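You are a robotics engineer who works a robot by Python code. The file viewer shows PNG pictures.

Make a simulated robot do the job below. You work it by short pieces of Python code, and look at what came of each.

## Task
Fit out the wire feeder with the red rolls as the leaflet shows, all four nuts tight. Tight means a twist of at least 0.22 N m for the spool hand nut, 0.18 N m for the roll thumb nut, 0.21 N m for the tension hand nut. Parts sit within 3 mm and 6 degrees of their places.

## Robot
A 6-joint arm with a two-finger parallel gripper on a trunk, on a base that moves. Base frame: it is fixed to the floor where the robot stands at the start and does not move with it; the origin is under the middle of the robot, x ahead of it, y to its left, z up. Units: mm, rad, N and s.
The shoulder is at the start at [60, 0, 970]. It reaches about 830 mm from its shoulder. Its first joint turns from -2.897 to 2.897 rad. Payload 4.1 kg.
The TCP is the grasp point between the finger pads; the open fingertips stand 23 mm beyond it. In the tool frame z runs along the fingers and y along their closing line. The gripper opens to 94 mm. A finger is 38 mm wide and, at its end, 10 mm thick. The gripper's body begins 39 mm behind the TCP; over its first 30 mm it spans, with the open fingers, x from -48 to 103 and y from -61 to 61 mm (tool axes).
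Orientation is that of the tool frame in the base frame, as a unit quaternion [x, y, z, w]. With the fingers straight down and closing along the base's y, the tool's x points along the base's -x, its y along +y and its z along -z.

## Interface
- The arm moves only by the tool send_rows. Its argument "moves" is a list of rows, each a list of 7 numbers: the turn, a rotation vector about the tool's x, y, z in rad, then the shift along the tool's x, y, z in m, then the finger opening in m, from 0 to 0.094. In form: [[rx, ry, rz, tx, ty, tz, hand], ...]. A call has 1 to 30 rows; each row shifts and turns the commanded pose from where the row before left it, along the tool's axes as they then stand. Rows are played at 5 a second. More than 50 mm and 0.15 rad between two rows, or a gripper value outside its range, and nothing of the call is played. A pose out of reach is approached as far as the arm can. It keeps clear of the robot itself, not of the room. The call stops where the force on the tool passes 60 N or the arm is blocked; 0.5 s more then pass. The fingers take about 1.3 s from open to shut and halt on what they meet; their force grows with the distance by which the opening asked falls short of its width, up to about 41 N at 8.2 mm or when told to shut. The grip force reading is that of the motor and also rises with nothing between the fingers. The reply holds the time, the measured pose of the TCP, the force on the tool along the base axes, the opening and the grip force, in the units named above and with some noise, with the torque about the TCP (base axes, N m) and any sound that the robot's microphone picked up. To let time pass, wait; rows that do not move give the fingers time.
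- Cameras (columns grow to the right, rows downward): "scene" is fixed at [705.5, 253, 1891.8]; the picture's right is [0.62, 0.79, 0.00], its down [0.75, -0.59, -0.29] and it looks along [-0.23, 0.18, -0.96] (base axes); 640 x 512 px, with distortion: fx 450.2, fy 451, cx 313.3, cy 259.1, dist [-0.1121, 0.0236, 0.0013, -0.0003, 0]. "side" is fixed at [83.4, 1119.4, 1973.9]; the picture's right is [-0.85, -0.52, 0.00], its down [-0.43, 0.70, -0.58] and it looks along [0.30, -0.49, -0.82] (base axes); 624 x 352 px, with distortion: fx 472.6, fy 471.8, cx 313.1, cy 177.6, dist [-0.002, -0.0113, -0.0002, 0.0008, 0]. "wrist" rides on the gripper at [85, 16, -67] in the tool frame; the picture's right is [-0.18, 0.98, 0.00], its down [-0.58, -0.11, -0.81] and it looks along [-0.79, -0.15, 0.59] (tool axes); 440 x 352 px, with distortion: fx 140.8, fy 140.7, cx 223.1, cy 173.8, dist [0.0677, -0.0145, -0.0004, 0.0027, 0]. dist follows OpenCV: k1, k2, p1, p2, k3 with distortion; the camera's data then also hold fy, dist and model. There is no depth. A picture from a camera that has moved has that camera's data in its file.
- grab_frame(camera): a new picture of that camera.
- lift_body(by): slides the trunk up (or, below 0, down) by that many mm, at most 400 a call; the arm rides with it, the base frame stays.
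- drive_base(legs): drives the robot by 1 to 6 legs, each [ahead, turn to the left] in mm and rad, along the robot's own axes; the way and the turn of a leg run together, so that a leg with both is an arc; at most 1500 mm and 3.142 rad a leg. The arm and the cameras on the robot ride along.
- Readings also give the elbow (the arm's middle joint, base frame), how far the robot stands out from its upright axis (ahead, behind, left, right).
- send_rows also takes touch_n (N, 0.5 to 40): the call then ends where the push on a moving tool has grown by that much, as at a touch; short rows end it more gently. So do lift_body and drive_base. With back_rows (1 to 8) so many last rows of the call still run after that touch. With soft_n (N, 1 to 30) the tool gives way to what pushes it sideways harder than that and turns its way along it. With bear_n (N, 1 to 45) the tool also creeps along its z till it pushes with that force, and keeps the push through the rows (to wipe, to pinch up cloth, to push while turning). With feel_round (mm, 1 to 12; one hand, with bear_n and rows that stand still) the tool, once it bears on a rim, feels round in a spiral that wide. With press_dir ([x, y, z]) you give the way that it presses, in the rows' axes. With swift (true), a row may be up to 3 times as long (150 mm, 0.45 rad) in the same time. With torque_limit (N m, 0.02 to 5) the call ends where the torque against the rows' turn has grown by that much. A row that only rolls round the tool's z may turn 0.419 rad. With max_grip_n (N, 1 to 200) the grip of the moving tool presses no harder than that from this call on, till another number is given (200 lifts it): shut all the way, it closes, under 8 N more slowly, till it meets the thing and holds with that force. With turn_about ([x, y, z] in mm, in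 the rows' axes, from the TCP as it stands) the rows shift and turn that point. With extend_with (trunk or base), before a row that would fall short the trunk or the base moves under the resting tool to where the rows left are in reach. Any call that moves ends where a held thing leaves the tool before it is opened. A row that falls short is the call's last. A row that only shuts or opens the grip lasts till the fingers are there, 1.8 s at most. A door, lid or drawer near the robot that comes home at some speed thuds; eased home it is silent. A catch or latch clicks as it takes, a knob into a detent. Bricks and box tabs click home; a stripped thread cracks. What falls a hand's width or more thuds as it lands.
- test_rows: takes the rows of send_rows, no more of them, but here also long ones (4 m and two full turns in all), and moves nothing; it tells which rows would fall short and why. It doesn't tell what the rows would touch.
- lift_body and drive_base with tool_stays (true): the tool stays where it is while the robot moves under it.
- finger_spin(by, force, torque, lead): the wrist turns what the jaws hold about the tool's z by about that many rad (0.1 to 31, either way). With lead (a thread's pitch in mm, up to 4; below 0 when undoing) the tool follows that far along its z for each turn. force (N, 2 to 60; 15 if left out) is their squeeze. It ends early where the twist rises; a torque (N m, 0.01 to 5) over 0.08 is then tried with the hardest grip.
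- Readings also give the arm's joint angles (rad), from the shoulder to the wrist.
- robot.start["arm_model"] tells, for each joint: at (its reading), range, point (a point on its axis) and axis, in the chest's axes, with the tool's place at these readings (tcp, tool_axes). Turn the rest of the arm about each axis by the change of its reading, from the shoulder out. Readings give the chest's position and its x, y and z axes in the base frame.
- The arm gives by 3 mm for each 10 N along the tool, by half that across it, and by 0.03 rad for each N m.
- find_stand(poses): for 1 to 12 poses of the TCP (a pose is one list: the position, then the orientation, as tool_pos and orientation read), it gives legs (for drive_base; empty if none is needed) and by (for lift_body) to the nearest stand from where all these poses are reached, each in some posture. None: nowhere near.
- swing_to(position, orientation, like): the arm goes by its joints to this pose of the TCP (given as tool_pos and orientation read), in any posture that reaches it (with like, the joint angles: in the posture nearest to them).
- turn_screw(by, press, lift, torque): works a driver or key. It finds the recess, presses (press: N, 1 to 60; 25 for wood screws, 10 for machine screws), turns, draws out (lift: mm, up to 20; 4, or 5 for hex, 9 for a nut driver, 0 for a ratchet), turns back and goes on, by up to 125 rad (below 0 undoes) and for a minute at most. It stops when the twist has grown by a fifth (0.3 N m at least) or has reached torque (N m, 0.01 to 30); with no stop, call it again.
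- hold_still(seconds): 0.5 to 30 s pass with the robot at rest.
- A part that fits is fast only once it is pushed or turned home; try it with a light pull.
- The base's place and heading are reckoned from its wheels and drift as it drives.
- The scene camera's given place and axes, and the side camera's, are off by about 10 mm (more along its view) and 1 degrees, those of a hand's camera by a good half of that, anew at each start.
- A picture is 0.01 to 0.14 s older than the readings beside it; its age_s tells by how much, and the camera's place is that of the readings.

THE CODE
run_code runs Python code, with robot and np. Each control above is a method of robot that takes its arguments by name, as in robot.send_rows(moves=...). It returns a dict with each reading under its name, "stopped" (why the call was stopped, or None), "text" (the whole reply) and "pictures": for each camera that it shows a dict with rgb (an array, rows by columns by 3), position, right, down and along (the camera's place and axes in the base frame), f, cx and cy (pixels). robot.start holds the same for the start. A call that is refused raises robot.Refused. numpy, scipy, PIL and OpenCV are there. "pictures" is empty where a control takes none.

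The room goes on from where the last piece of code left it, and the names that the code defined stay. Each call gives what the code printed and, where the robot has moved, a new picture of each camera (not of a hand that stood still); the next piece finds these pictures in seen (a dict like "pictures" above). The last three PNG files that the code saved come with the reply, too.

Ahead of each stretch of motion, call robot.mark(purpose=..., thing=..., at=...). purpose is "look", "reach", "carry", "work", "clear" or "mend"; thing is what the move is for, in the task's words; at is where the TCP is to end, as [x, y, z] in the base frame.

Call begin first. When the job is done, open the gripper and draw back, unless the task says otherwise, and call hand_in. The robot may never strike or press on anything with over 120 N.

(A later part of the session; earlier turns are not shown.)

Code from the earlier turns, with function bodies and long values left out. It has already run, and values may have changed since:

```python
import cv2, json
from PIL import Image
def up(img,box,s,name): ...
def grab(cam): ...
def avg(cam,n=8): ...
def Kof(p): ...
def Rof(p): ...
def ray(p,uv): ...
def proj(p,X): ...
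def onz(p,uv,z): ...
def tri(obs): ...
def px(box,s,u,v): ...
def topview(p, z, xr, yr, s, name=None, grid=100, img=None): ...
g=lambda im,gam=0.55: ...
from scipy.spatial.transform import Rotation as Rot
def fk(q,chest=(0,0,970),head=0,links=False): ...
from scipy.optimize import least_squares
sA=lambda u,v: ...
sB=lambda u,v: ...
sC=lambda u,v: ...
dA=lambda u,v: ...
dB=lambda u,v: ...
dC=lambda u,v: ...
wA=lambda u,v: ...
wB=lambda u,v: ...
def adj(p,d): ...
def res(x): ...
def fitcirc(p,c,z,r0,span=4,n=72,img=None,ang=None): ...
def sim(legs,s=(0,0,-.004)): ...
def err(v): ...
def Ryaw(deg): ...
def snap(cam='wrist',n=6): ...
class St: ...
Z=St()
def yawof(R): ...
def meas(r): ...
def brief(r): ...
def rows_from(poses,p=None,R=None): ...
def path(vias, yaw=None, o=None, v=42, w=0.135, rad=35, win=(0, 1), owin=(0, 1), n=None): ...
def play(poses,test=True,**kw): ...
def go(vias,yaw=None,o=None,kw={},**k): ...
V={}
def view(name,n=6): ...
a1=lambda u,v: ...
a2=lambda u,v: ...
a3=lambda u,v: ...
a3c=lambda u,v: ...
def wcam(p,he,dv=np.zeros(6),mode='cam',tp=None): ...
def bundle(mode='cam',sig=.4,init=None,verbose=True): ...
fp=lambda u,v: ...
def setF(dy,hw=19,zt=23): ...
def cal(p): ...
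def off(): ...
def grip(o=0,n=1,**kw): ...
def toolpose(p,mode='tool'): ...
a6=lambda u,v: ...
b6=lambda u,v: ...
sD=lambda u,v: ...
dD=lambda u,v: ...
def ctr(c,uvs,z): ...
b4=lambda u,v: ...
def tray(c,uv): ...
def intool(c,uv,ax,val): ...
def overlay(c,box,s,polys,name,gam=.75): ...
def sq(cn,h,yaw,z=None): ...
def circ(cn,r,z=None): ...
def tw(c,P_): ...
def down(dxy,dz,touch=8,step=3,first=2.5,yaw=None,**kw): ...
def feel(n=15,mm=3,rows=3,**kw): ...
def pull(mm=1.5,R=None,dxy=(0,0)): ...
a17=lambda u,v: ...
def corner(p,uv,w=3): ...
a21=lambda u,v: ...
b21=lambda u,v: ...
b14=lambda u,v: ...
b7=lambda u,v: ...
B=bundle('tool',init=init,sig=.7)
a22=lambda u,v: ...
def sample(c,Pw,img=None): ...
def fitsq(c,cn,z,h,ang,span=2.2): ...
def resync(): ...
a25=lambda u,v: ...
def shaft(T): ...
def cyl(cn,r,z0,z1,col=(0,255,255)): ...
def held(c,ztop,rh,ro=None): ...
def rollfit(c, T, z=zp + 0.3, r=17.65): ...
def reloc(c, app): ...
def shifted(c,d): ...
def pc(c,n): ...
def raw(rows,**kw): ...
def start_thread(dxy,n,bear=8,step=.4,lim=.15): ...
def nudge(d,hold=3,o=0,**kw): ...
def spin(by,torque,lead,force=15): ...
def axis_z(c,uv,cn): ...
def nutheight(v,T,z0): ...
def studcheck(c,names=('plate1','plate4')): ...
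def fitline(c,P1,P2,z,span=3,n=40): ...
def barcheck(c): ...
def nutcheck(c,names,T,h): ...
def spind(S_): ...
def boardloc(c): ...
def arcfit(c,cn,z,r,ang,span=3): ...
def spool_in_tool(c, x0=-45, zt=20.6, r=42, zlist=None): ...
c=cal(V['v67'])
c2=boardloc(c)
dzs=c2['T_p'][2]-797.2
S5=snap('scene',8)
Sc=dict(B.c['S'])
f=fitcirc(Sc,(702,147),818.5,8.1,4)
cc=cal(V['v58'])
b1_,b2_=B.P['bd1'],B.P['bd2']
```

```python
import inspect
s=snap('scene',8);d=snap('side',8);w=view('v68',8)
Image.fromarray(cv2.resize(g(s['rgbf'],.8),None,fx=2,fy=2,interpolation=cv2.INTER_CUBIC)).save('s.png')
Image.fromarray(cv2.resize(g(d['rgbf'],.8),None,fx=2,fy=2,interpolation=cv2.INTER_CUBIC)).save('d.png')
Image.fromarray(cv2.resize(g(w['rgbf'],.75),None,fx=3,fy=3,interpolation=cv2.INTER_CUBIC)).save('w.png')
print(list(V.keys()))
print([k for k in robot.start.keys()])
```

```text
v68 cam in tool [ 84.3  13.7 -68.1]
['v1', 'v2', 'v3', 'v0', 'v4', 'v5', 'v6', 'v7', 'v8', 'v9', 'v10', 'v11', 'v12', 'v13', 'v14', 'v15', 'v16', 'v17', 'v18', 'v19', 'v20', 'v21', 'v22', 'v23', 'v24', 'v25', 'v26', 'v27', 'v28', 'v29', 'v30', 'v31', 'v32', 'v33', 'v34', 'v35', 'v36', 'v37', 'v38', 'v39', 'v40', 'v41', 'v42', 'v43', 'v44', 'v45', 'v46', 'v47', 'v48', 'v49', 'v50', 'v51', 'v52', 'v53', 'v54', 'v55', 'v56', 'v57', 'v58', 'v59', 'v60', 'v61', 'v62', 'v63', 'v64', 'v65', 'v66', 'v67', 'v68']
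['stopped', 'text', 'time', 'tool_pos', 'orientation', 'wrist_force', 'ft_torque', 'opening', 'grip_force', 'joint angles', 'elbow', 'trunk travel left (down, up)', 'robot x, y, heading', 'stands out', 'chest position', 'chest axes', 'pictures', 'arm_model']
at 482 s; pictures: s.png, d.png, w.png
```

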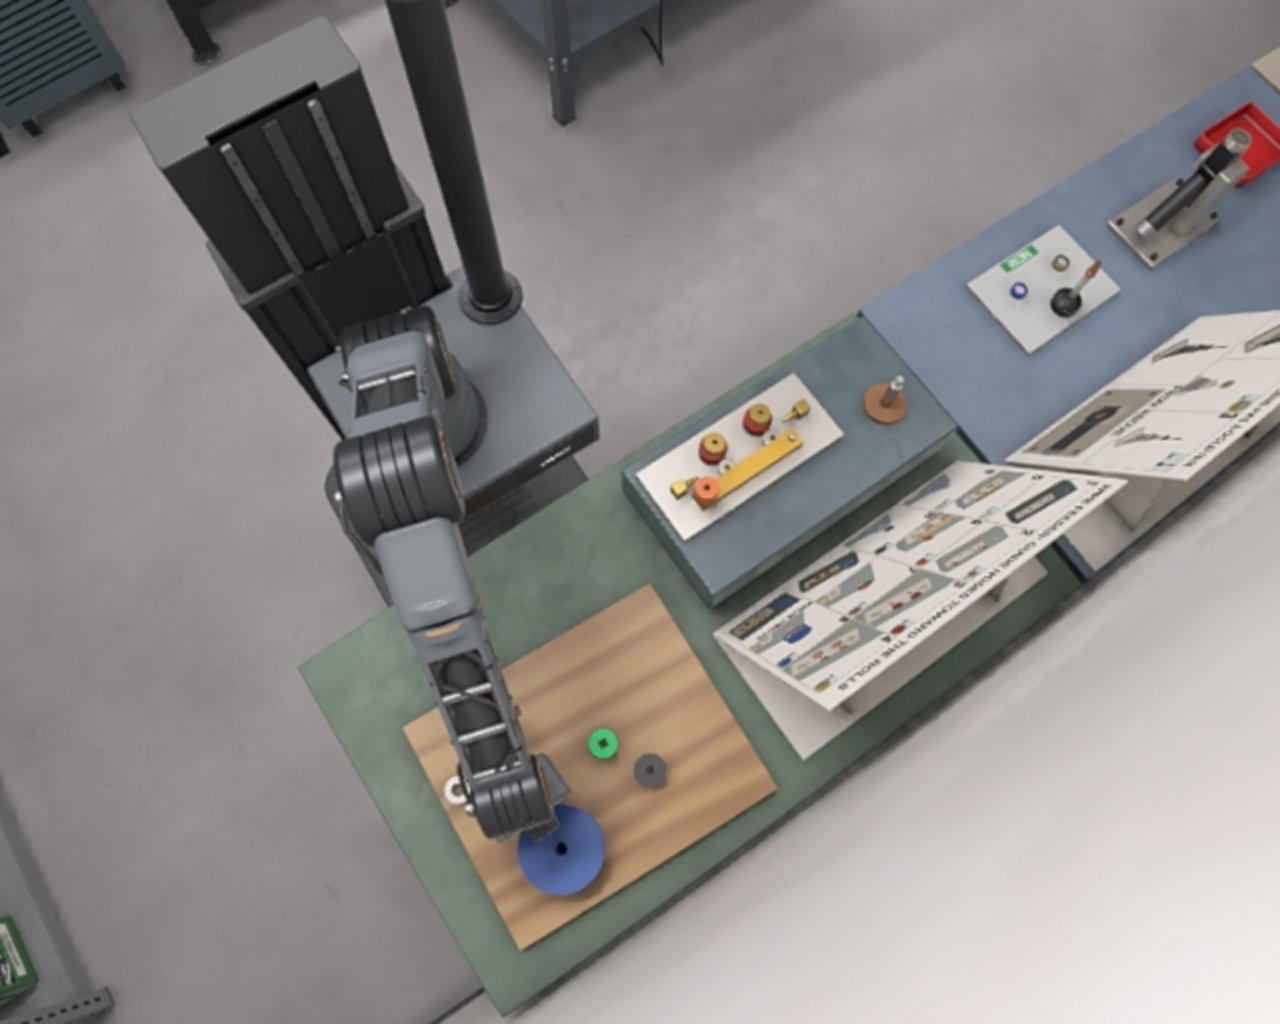

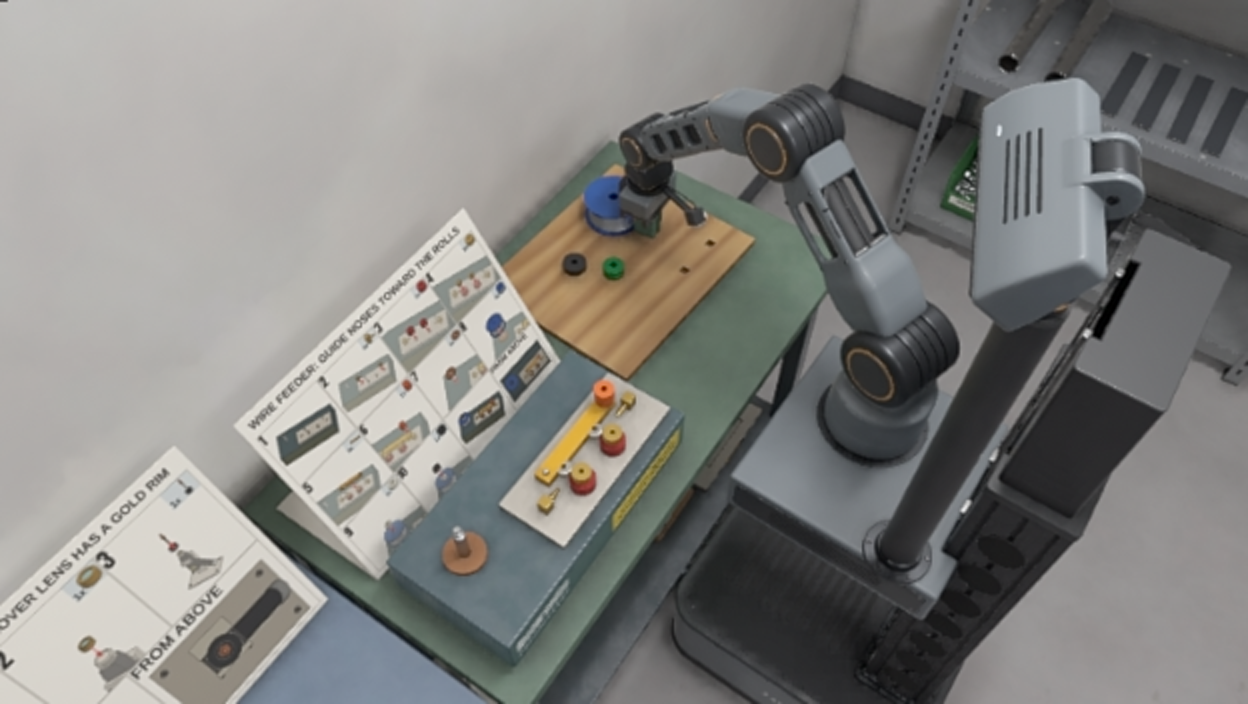

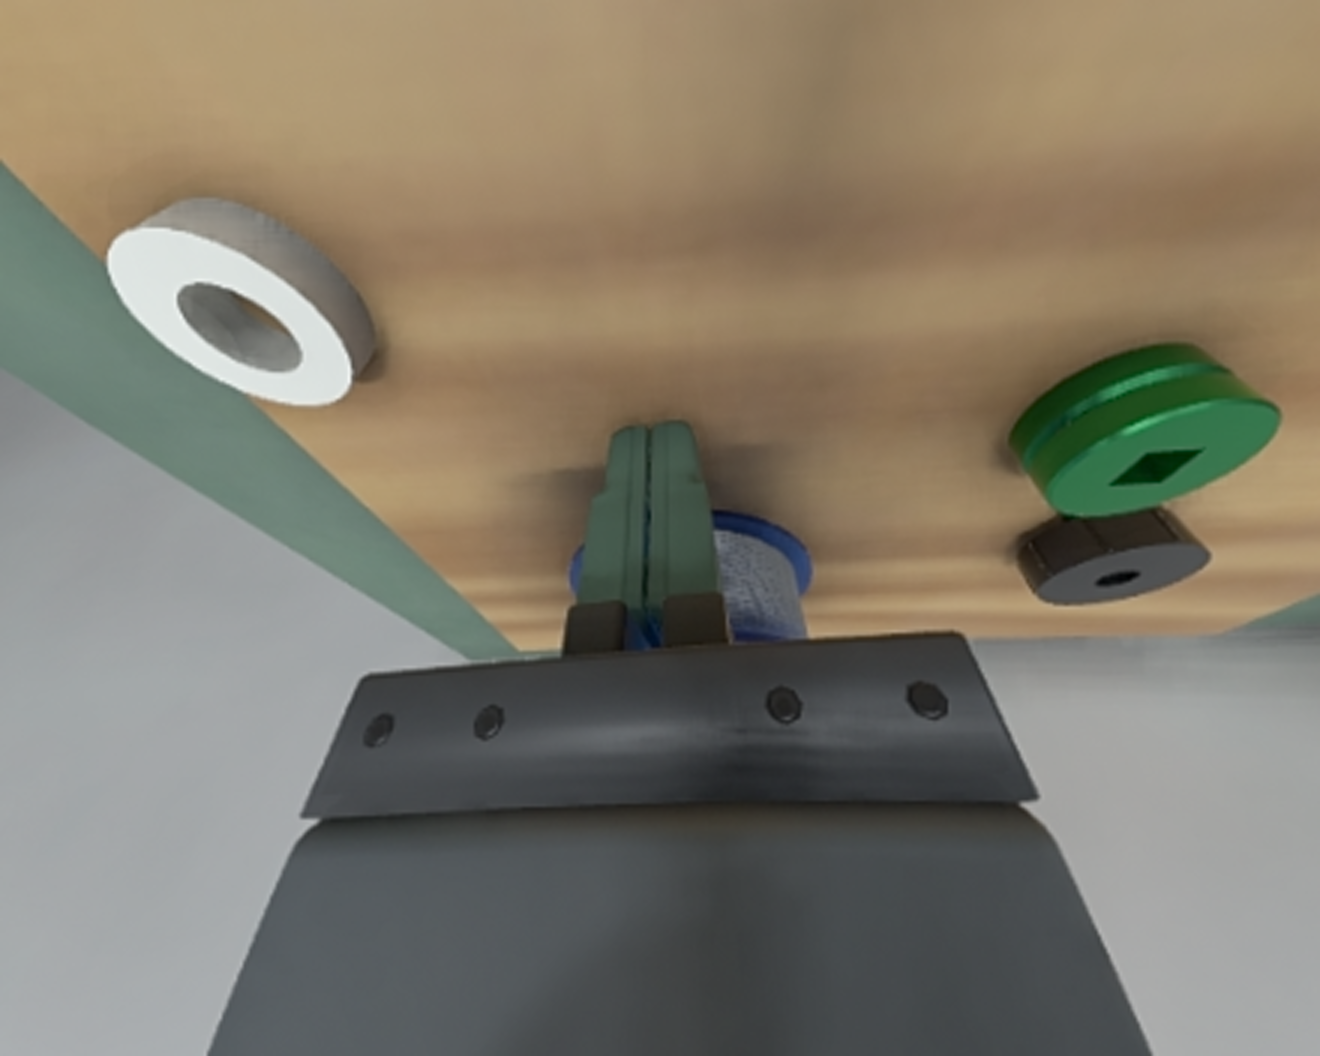

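```python
import json
am=robot.start['arm_model'];print(json.dumps(am,indent=0)[:2500].replace('\n',' '))
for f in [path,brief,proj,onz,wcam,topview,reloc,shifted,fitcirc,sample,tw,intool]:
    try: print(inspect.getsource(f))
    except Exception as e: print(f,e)
print(B.P)
```

```text
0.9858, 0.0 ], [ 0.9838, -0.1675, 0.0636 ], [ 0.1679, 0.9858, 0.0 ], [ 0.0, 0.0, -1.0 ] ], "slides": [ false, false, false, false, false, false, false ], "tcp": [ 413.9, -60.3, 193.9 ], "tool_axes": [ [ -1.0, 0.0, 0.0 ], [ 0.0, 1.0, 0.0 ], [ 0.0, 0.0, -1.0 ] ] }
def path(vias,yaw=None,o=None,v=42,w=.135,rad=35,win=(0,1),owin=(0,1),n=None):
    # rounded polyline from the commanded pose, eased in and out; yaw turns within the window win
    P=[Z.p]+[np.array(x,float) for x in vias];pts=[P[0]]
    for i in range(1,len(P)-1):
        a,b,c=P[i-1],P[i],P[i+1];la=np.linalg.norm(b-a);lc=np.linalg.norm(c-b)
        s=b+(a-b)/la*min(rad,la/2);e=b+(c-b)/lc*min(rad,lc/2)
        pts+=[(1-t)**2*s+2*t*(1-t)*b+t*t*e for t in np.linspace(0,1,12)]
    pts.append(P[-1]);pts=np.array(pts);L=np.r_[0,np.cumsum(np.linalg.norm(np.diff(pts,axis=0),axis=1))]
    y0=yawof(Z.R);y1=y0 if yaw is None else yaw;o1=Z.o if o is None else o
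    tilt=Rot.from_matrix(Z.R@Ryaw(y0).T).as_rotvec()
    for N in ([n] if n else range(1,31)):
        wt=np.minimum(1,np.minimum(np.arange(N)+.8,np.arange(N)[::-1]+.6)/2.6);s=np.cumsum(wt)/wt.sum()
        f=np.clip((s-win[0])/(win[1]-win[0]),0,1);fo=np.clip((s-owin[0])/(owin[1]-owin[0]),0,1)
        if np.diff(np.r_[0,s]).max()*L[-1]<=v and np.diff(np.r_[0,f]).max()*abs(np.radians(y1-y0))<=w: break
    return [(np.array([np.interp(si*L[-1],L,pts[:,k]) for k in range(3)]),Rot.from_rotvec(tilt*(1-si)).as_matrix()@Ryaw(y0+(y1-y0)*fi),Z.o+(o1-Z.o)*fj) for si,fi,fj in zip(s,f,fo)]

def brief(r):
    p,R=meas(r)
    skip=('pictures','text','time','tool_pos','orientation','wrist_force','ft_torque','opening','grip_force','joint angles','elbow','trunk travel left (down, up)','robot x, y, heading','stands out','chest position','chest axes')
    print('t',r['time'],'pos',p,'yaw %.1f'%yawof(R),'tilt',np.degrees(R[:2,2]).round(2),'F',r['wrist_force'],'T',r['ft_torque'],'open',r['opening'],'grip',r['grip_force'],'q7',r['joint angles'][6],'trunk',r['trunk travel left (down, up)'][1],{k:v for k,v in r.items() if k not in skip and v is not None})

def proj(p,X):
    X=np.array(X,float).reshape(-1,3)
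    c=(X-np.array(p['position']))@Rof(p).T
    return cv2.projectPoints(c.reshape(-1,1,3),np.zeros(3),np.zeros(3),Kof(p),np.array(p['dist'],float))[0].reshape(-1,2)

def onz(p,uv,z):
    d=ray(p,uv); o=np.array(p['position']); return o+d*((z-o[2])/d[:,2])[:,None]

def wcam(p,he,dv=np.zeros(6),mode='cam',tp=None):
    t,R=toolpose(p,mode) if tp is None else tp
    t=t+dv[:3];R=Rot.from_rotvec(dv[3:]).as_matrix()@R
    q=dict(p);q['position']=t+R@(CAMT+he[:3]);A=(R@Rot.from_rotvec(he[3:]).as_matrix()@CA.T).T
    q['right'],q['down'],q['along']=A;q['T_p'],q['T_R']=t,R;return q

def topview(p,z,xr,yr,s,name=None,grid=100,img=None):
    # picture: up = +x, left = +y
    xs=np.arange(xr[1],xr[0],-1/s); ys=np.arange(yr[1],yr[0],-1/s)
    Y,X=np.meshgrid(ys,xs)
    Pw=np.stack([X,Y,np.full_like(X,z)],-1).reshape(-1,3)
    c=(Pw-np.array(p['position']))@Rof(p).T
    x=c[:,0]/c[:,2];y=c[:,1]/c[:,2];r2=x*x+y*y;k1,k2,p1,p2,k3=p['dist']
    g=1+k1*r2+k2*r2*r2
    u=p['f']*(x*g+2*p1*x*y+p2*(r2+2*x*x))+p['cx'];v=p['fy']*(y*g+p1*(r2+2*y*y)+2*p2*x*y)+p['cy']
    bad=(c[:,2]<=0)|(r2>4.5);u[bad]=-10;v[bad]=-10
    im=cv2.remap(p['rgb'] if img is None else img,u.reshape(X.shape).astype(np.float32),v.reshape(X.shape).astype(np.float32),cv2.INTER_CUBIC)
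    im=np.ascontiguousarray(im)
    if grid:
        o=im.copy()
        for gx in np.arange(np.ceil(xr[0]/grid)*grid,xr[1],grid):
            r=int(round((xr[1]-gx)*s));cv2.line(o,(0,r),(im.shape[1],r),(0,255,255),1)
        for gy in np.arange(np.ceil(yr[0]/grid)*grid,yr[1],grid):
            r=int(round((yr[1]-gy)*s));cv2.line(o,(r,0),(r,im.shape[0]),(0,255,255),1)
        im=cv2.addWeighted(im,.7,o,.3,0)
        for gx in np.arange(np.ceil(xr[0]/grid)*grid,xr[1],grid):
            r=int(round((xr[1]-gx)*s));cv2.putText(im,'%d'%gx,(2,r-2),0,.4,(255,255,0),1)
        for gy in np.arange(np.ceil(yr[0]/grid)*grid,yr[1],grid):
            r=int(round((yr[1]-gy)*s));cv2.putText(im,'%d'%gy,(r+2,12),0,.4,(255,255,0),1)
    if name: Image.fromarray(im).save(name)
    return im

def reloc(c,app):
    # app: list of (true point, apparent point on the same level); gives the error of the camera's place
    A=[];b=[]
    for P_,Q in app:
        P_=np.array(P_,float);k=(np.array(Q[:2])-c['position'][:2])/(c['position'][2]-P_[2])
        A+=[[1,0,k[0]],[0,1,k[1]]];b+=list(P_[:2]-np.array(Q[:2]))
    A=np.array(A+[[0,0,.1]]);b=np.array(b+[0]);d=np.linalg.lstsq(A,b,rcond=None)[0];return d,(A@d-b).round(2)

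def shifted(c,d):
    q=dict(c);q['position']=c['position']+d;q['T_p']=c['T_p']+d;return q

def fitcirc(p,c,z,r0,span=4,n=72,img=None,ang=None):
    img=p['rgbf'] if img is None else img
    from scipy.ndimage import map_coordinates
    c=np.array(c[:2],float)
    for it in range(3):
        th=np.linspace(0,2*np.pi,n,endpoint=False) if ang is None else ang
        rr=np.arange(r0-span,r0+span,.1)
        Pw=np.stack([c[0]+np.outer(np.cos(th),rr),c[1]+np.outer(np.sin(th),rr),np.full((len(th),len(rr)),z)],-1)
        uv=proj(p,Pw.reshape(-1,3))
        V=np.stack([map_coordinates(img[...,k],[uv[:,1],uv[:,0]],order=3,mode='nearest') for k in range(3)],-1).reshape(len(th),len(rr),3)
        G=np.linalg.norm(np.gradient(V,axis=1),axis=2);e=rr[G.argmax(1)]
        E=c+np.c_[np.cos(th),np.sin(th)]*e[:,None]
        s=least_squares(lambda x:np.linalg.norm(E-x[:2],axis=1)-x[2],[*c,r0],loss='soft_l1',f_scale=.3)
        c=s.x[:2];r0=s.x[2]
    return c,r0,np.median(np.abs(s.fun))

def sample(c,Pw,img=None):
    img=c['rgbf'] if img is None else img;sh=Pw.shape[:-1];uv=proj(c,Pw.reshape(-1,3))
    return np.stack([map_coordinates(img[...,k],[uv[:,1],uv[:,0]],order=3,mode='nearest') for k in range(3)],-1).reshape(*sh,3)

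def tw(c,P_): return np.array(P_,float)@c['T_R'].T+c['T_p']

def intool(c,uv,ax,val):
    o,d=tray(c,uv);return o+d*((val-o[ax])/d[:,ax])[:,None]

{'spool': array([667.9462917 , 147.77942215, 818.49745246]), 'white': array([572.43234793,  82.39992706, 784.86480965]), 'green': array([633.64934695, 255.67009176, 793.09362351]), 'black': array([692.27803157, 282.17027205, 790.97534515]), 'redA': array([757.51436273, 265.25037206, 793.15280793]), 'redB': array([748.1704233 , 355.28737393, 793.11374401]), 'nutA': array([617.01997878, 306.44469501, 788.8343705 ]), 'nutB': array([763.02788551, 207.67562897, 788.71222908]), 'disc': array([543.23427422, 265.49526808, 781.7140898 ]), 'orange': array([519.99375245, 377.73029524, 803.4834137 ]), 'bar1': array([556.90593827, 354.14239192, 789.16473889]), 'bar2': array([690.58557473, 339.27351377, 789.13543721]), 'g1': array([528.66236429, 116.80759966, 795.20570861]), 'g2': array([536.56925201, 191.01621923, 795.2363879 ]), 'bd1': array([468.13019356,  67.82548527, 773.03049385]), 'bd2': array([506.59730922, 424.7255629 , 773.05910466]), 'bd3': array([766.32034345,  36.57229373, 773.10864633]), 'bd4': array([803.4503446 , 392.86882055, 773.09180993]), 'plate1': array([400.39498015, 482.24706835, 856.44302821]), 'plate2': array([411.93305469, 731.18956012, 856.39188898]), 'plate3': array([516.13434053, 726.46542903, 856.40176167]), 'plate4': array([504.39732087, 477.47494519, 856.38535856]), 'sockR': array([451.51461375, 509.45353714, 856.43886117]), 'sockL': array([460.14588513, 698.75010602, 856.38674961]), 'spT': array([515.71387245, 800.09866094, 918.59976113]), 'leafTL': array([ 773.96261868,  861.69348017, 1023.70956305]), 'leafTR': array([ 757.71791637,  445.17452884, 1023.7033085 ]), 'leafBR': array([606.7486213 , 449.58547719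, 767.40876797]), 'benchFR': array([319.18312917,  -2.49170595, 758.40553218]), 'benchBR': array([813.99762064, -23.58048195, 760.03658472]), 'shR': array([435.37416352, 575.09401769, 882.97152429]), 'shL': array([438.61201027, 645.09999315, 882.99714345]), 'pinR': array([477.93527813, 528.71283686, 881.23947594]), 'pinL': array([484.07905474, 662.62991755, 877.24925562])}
at 482 s; pictures: none, as the robot has not moved
```

```python
AT=np.array(am['at']);RG=np.array(am['range']);PT=np.array(am['point']);AX=np.array(am['axis'],float)
def FK(q,ch=None,lift=0):
    ch=Z.r if ch is None else ch
    Rc=np.array(ch['chest axes']).T;pc_=np.array(ch['chest position'])+[0,0,lift]
    R=np.eye(3);t=np.zeros(3);pts=[]
    for i in range(7):
        pts.append(R@PT[i]+t)
        if not AX[i].any(): continue
        Ri=Rot.from_rotvec(AX[i]/np.linalg.norm(AX[i])*(q[i]-AT[i])).as_matrix()
        t=t+R@(PT[i]-Ri@PT[i]);R=R@Ri
    p=R@np.array(am['tcp'])+t;Rt=R@np.array(am['tool_axes']).T
    return Rc@p+pc_,Rc@Rt,np.array(pts)@Rc.T+pc_
p,R,pts=FK(Z.r['joint angles']);print(p.round(1),R.round(3),pts.round(0))
if abs(p[1]-148)>20: print('transposed?')
IDX=[0,1,3,4,5,6]
def IK(p,R,q0,lift=0,ch=None,bounds=True):
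    def r_(x):
        q=np.zeros(7);q[IDX]=x;P_,R_,_=FK(q,ch,lift);return np.r_[(P_-p)/200,Rot.from_matrix(R_.T@R).as_rotvec()]
    x0=np.clip(np.array(q0)[IDX],RG[IDX,0]+1e-3,RG[IDX,1]-1e-3)
    s=least_squares(r_,x0,bounds=(RG[IDX,0],RG[IDX,1]) if bounds else (-np.inf,np.inf));q=np.zeros(7);q[IDX]=s.x;return q,np.linalg.norm(s.fun)*200
def Rlev(head,pitch=0,up=1):
    # tool z along heading (deg from +x), pitched down by pitch; tool y up (up=1) or down
    h=np.radians(head);t=np.radians(pitch);z=np.array([np.cos(h)*np.cos(t),np.sin(h)*np.cos(t),-np.sin(t)])
    y=np.array([np.cos(h)*np.sin(t),np.sin(h)*np.sin(t),np.cos(t)])*up;return np.c_[np.cross(y,z),y,z]
def allIK(p,R,lift=0,ch=None):
    out=[];rng=np.random.default_rng(0)
    for k in range(14):
        q0=RG[:,0]+(RG[:,1]-RG[:,0])*rng.random(7);q0[0]=Z.r['joint angles'][0];q0[1]=.7;q0[3]=1.4
        q,e=IK(np.array(p,float),R,q0,lift,ch)
        if not any(np.abs(q-o[0]).max()<.05 for o in out): out.append((q,e))
    out.sort(key=lambda o:o[1]);return out[:2]
for nm,p,R in[('right',(690,12,797),Rlev(88,3)),('right2',(650,16,797),Rlev(88,3)),('right60',(640,20,810),Rlev(60,10)),('right45',(640,20,810),Rlev(45,10)),('front',(440,170,810),Rlev(-6,10)),('spindle',(470,801,950),Rlev(0)),('spindle low',(470,801,908),Rlev(0)),('spindle20',(472,790,908),Rlev(15))]:
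    for q,e in allIK(p,R): print(nm,q.round(2),round(e,1),'elbow',FK(q)[2][3].round(0),'wrist',FK(q)[2][5].round(0))
```

```text
[634.5 149.4 797.8] [[-1.     0.007 -0.001]
 [ 0.007  1.    -0.002]
 [ 0.001 -0.002 -1.   ]] [[ 157.  320.  809.]
 [ 157.  320.  970.]
 [ 216.  299. 1039.]
 [ 379.  241. 1178.]
 [ 477.  206. 1131.]
 [ 635.  150.  975.]
 [ 635.  150.  905.]]
right [ 0.7   1.66  0.    0.26  1.25  2.01 -0.47] 65.9 elbow [378. 106. 908.] wrist [ 615. -124.  829.]
right [ 0.7   1.66  0.    0.26 -1.89 -2.01  2.68] 65.9 elbow [378. 106. 908.] wrist [ 615. -124.  829.]
right2 [ 0.73  1.55  0.    0.46  1.15  2.01 -0.6 ] 49.2 elbow [376.  96. 939.] wrist [ 599. -132.  826.]
right2 [ 0.73  1.55  0.    0.46 -1.99 -2.01  2.54] 49.2 elbow [376.  96. 939.] wrist [ 599. -132.  826.]
right60 [ 0.78  1.31  0.    0.92  1.23  1.72 -0.71] 0.0 elbow [ 362.   87. 1017.] wrist [ 553. -131.  841.]
right60 [ 0.78  1.31  0.    0.92 -1.91 -1.72  2.43] 0.0 elbow [ 362.   87. 1017.] wrist [ 553. -131.  841.]
right45 [ 0.8   1.15  0.    1.24  1.39  1.5  -0.82] 0.0 elbow [ 351.   91. 1063.] wrist [ 517. -103.  841.]
right45 [ 0.8   1.15  0.    1.24 -1.75 -1.5   2.32] 0.0 elbow [ 351.   91. 1063.] wrist [ 517. -103.  841.]
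front [ 0.86  0.86  0.    2.57 -0.9  -1.64  1.36] 33.0 elbow [ 312.  111. 1147.] wrist [277. 159. 813.]
front [ 0.86  0.86  0.    2.57  2.24  1.64 -1.78] 33.0 elbow [ 312.  111. 1147.] wrist [277. 159. 813.]
spindle [-1.37  0.76  0.    1.62 -1.77  1.38 -2.31] 0.0 elbow [ 223.  553. 1170.] wrist [293. 801. 950.]
spindle [-1.37  0.76  0.    1.62  1.37 -1.38  0.83] 0.0 elbow [ 223.  553. 1170.] wrist [293. 801. 950.]
spindle low [-1.37  0.86  0.    1.6  -1.79  1.4  -2.23] 0.0 elbow [ 228.  570. 1147.] wrist [293. 801. 908.]
spindle low [-1.37  0.86  0.    1.6   1.35 -1.4   0.91] 0.0 elbow [ 228.  570. 1147.] wrist [293. 801. 908.]
spindle20 [-1.31  0.75  0.    1.84  1.06 -1.27  1.09] 0.0 elbow [ 234.  546. 1174.] wrist [301. 744. 908.]
spindle20 [-1.31  0.75  0.    1.84 -2.09  1.27 -2.05] 0.0 elbow [ 234.  546. 1174.] wrist [301. 744. 908.]
at 482 s; pictures: none, as the robot has not moved
```

```python
c=cal(V['v68'])
def P3(u): return (np.array(u,float)+.5)/3-.5
print('body top edge on z=-39',intool(c,P3([[360,676],[965,632]]),2,-39).round(1))
xb=intool(c,P3([[360,676],[965,632]]),2,-39)[:,0].mean()
print('plate low edge',intool(c,P3([[303,817],[1038,799]]),0,xb).round(1))
print('finger on x=19',intool(c,P3([[613,432],[692,425],[604,492],[706,484],[593,497],[583,600],[722,594],[568,606],[563,655],[730,645]]),0,19).round(1))
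print([(k,V[k]['open']) for k in list(V)[-8:]])
for k in('v66','v67'):
    Image.fromarray(cv2.resize(g(V[k]['rgbf'],.7),None,fx=3,fy=3,interpolation=cv2.INTER_CUBIC)).save(k+'.png')
cS=dict(B.c['S']);cS['rgbf']=s['rgbf'];cS['rgb']=s['rgb']
e1=np.array([B.P['bd1'],B.P['bd3']]);e2=np.array([B.P['benchFR'],B.P['benchBR']])
im=overlay(cS,(140,320,400,512),5,[(np.linspace(e1[0],e1[1],20),(255,0,0)),(np.linspace(e2[0],e2[1],20),(255,255,0)),(circ([702.3,145.5,818.5],49.8),(255,255,255))],'s.png') if True else 0
```

```text
body top edge on z=-39 [[ 26.2 -46.4 -39. ]
 [ 26.1  47.3 -39. ]]
plate low edge [[ 26.1 -45.8 -57.9]
 [ 26.1  46.8 -57.8]]
finger on x=19 [[ 19.   -9.4  21.8]
 [ 19.   11.1  20. ]
 [ 19.  -10.1   1.6]
 [ 19.   13.4   0.1]
 [ 19.  -12.7   0.5]
 [ 19.  -12.  -25.4]
 [ 19.   14.7 -26.8]
 [ 19.  -14.9 -26.4]
 [ 19.  -14.5 -35.8]
 [ 19.   15.2 -36.3]]
[('v61', 54.1), ('v62', 54.1), ('v63', 93.6), ('v64', 93.6), ('v65', 93.6), ('v66', 93.6), ('v67', 15.2), ('v68', 15.2)]
at 482 s; pictures: v66.png, v67.png, s.png
```

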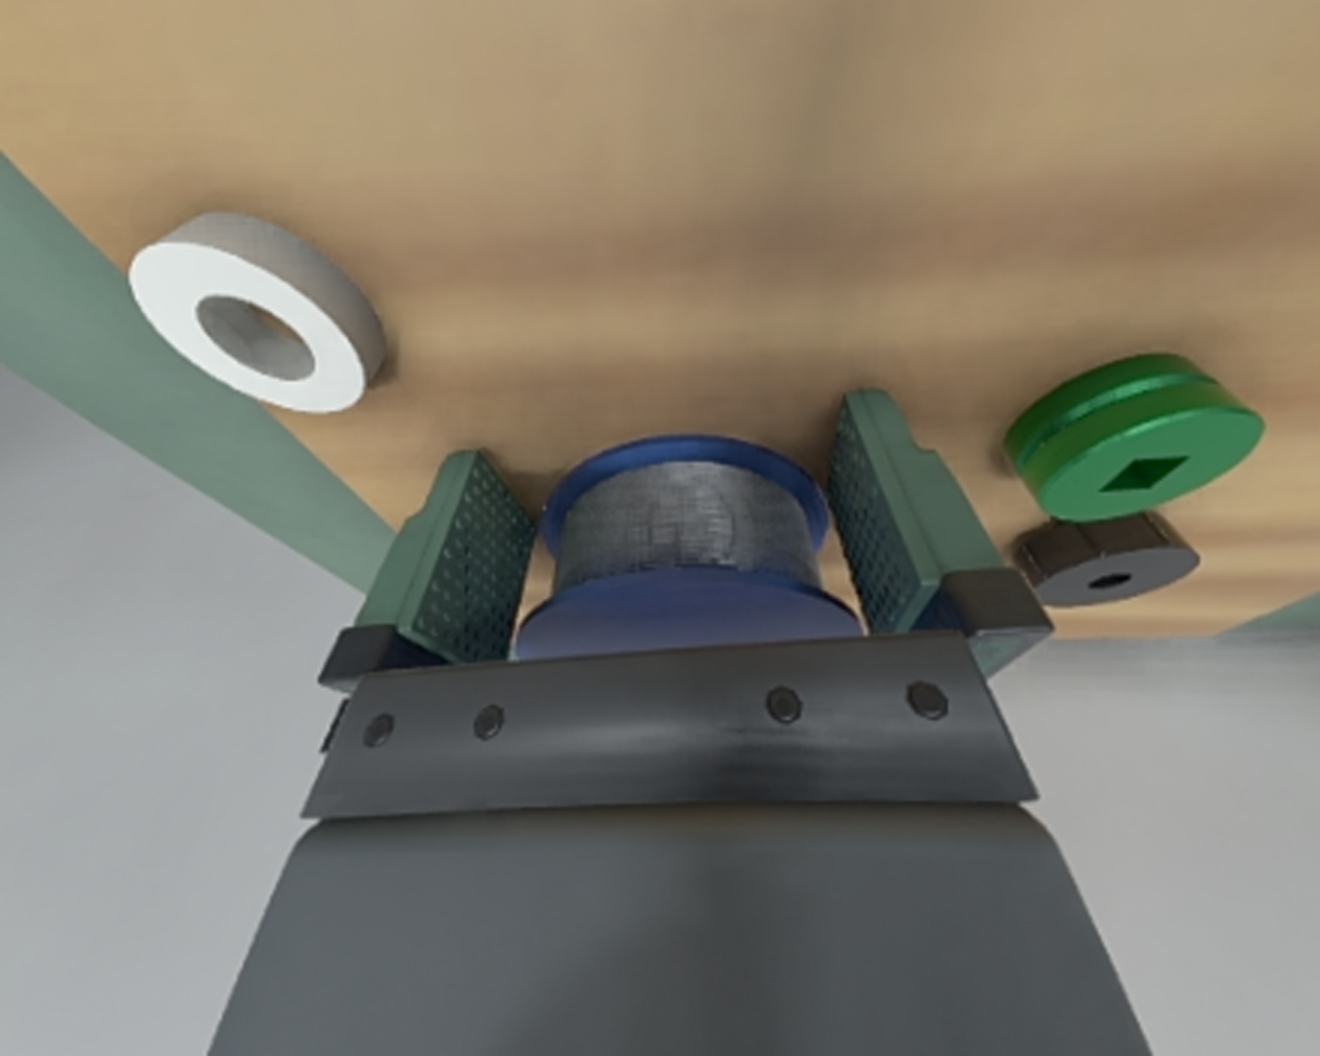

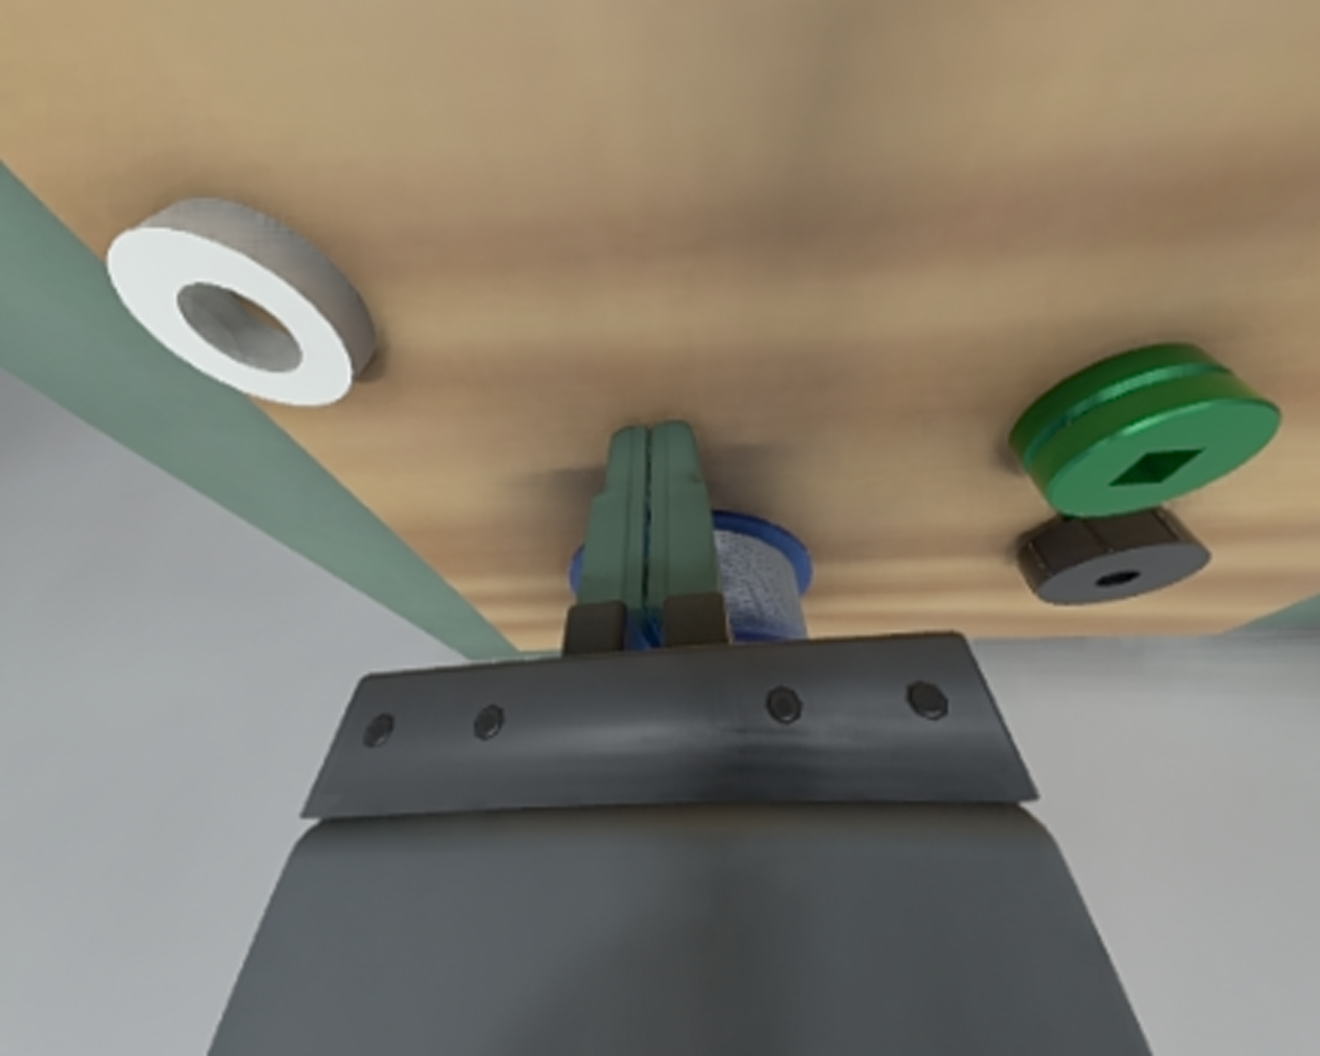

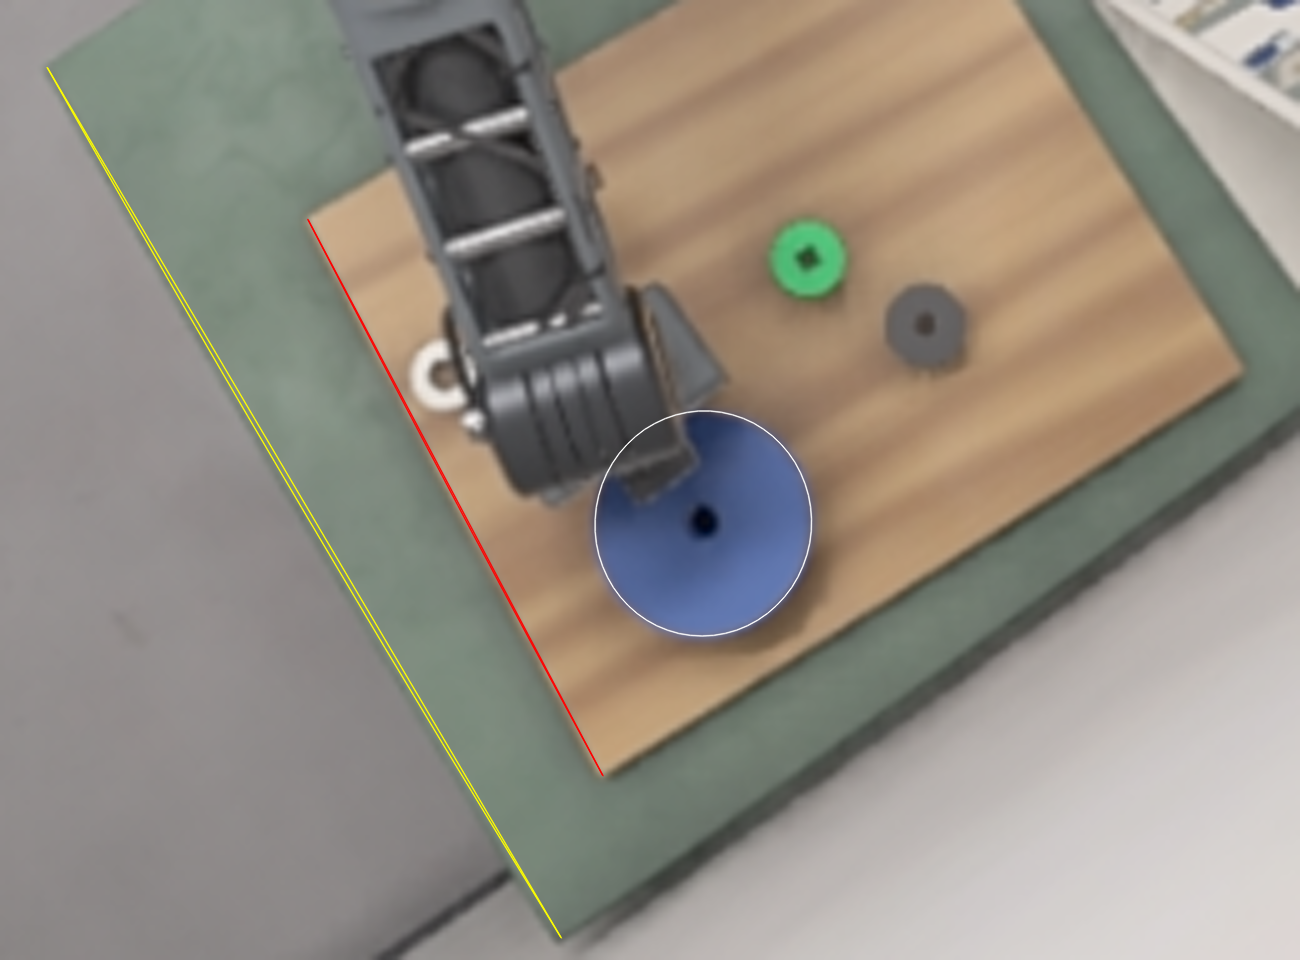

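```python
for k,v in V.items():
    if v['position'][0]<470 and v['position'][1]<480: print(k,v['position'].round(0),round(yawof(v['tR'])),np.round(v['along'],2))
```

```text
v1 [ 422.  254. 1231.] -4 [ 0.78 -0.21 -0.59]
v0 [ 329.  -45. 1231.] 0 [ 0.79 -0.15 -0.59]
v17 [430. 427. 991.] 87 [ 0.19  0.78 -0.59]
v18 [431. 424. 969.] 87 [ 0.18  0.79 -0.59]
v19 [431. 423. 957.] 87 [ 0.19  0.79 -0.58]
v20 [432. 421. 958.] 87 [ 0.18  0.79 -0.59]
v21 [ 435.  415. 1004.] 87 [ 0.18  0.78 -0.6 ]
v58 [457. 256. 887.] 15 [ 0.8   0.06 -0.59]
v59 [456. 260. 867.] 15 [ 0.8   0.06 -0.6 ]
at 482 s; pictures: none, as the robot has not moved
```

```python
for k,box,sc in(('v59',(0,0,440,200),3),('v17',(180,0,440,352),3)):
    c=cal(V[k]);a,b=B.P['bd1'].copy(),B.P['bd2'].copy();a[2]=b[2]=773.4
    L=lambda dz,a=a,b=b:np.r_[np.linspace(a,b,30),np.linspace(b,a,30)]-[0,0,dz]
    overlay(c,box,sc,[],k+'.png')
im=overlay(dict(B.c['D'],rgbf=d['rgbf']),(240,90,400,200),8,[],'d.png')
```

```text
at 482 s; pictures: v59.png, v17.png, d.png
```

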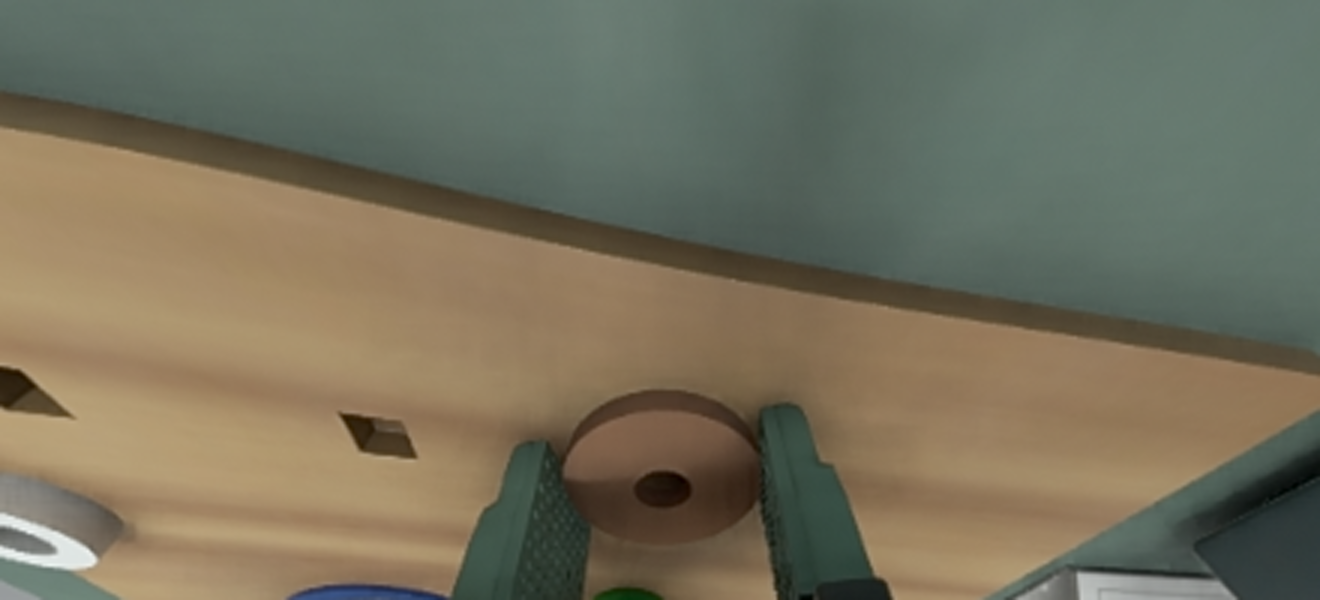

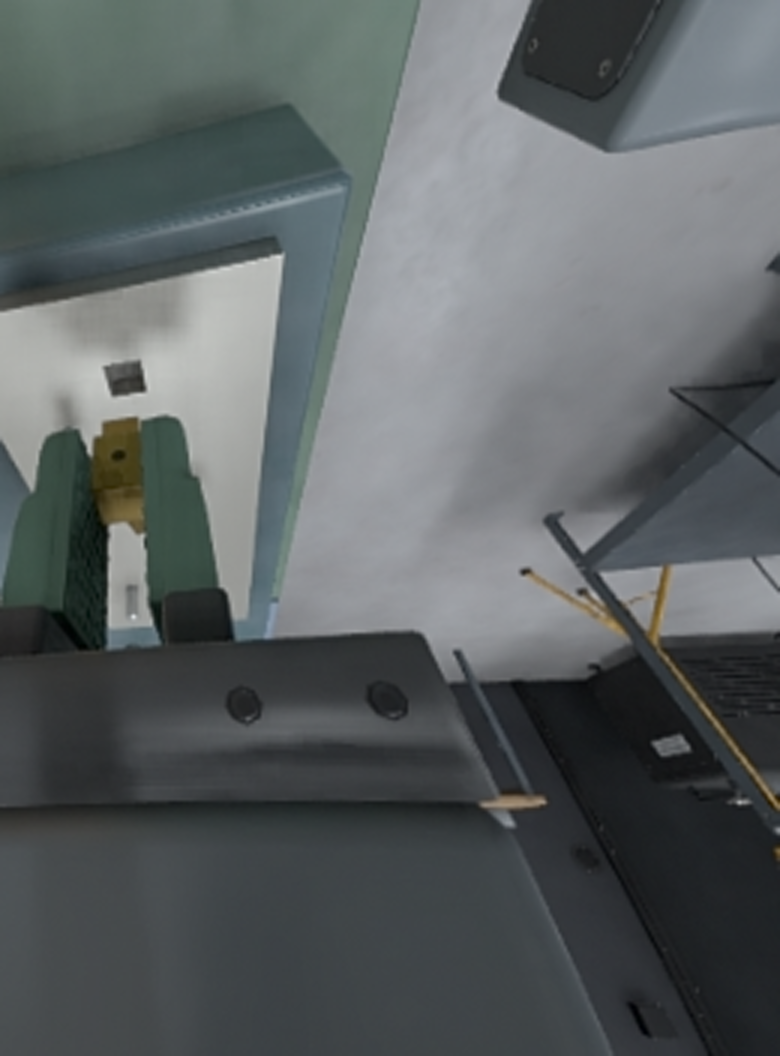

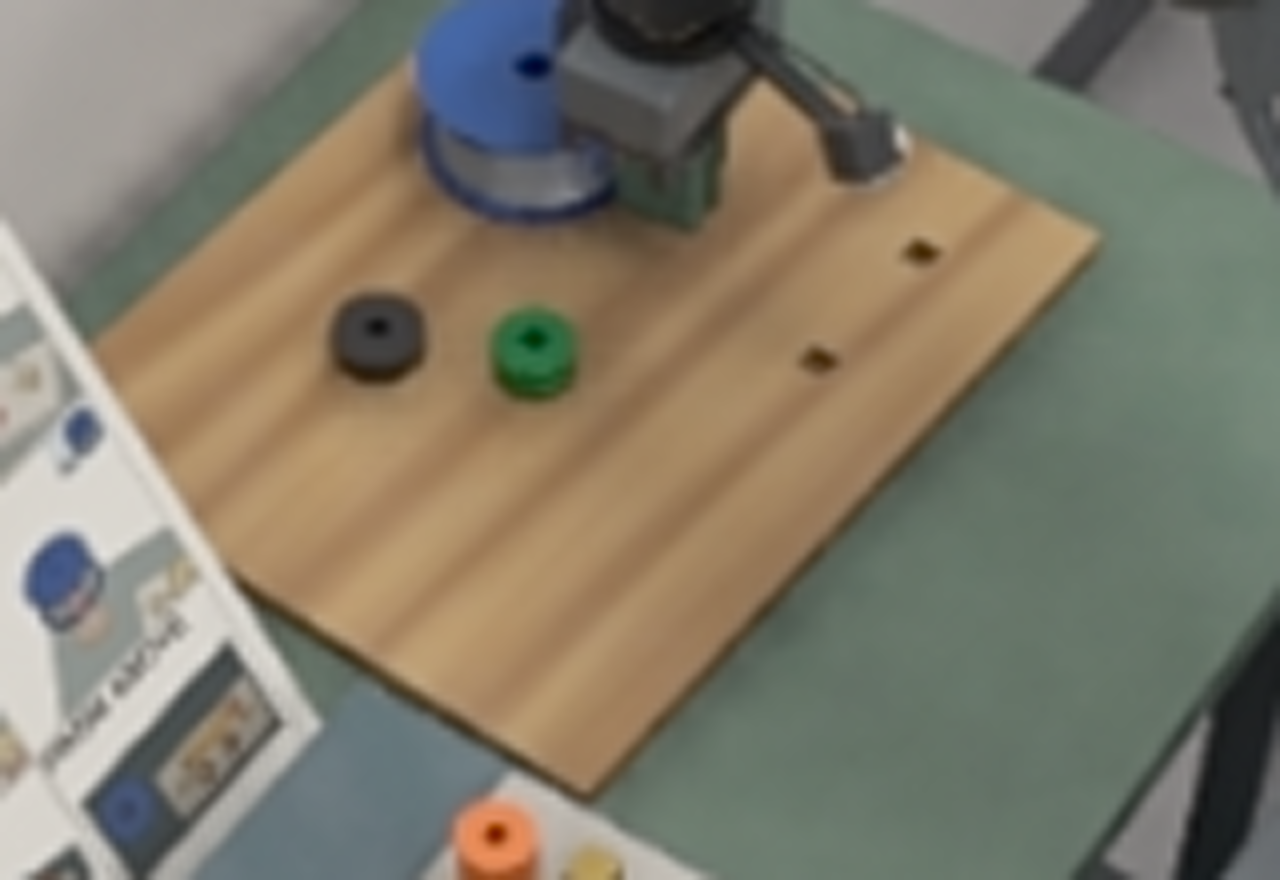

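```python
for k in('v58','v59'):
    c=cal(V[k]);im=c['rgbf'];out=[]
    for col in range(20,400,40):
        prof=im[:170,col-1:col+2].mean(1)
        # green -> dark wood -> light wood
        rg=prof[:,0]-prof[:,1];lum=prof.sum(1)
        i1=np.argmax(np.gradient(lum)[:140]);w_=np.clip(np.gradient(lum)[i1-2:i1+3],0,None);y1=(np.arange(i1-2,i1+3)*w_).sum()/w_.sum()
        gg=np.gradient(prof[:,0]-prof[:,2]*1.15);i0=np.argmax(gg[:i1-4]);w_=np.clip(gg[i0-2:i0+3],0,None);y0=(np.arange(i0-2,i0+3)*w_).sum()/w_.sum()
        T=onz(c,np.array([[col,y1]],float),773.4)[0];out.append((T,ray(c,np.array([[col,y0]],float))[0],y0,y1))
    Ts=np.array([o[0] for o in out]);co=np.polyfit(Ts[:,1],Ts[:,0],1);n=np.array([1,-co[0],0])
    print(k,co,[round(773.4-(c['position']+o[1]*(co[1]-n@c['position'])/(n@o[1]))[2],1) for o in out])
```

```text
v58 [ -0.07259411 516.33819452] [np.float64(230.6), np.float64(171.7), np.float64(128.3), np.float64(95.3), np.float64(68.0), np.float64(45.6), np.float64(26.3), np.float64(10.9), np.float64(-2.5), np.float64(-13.5)]
v59 [ -0.06249829 510.35313745] [np.float64(120.4), np.float64(94.3), np.float64(73.9), np.float64(55.7), np.float64(40.2), np.float64(26.3), np.float64(14.5), np.float64(4.3), np.float64(-4.8), np.float64(-12.5)]
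at 482 s; pictures: none, as the robot has not moved
```

```python
c=cal(V['v59'])
top=P3([[4,128],[300,186],[600,252],[900,311],[1200,358]]);bot=P3([[4,92],[300,151],[600,222],[900,283],[1200,333]])
Ts=onz(c,top,773.4);co=np.polyfit(Ts[:,1],Ts[:,0],1);n=np.array([1,-co[0],0]);print(Ts.round(1),co)
print([round(float(773.4-(c['position']+o*(co[1]-n@c['position'])/(n@o))[2]),1) for o in ray(c,bot)])
Ls=[]
for dz,col in((0,(255,0,0)),(12,(255,255,0)),(18,(0,255,255))):
    ys=np.linspace(130,430,40);Pq=np.c_[np.polyval(co,ys),ys,np.full(40,773.4-dz)];Ls.append((np.r_[Pq,Pq[::-1]],col))
overlay(c,(60,30,300,120),6,Ls,'v59.png');
```

```text
[[479.3 163.8 773.4]
 [483.1 202.8 773.4]
 [487.9 250.3 773.4]
 [494.8 310.6 773.4]
 [502.  380.8 773.4]] [  0.10571699 461.78026439]
[12.7, 13.7, 13.7, 13.0, 13.3]
at 482 s; pictures: v59.png
```

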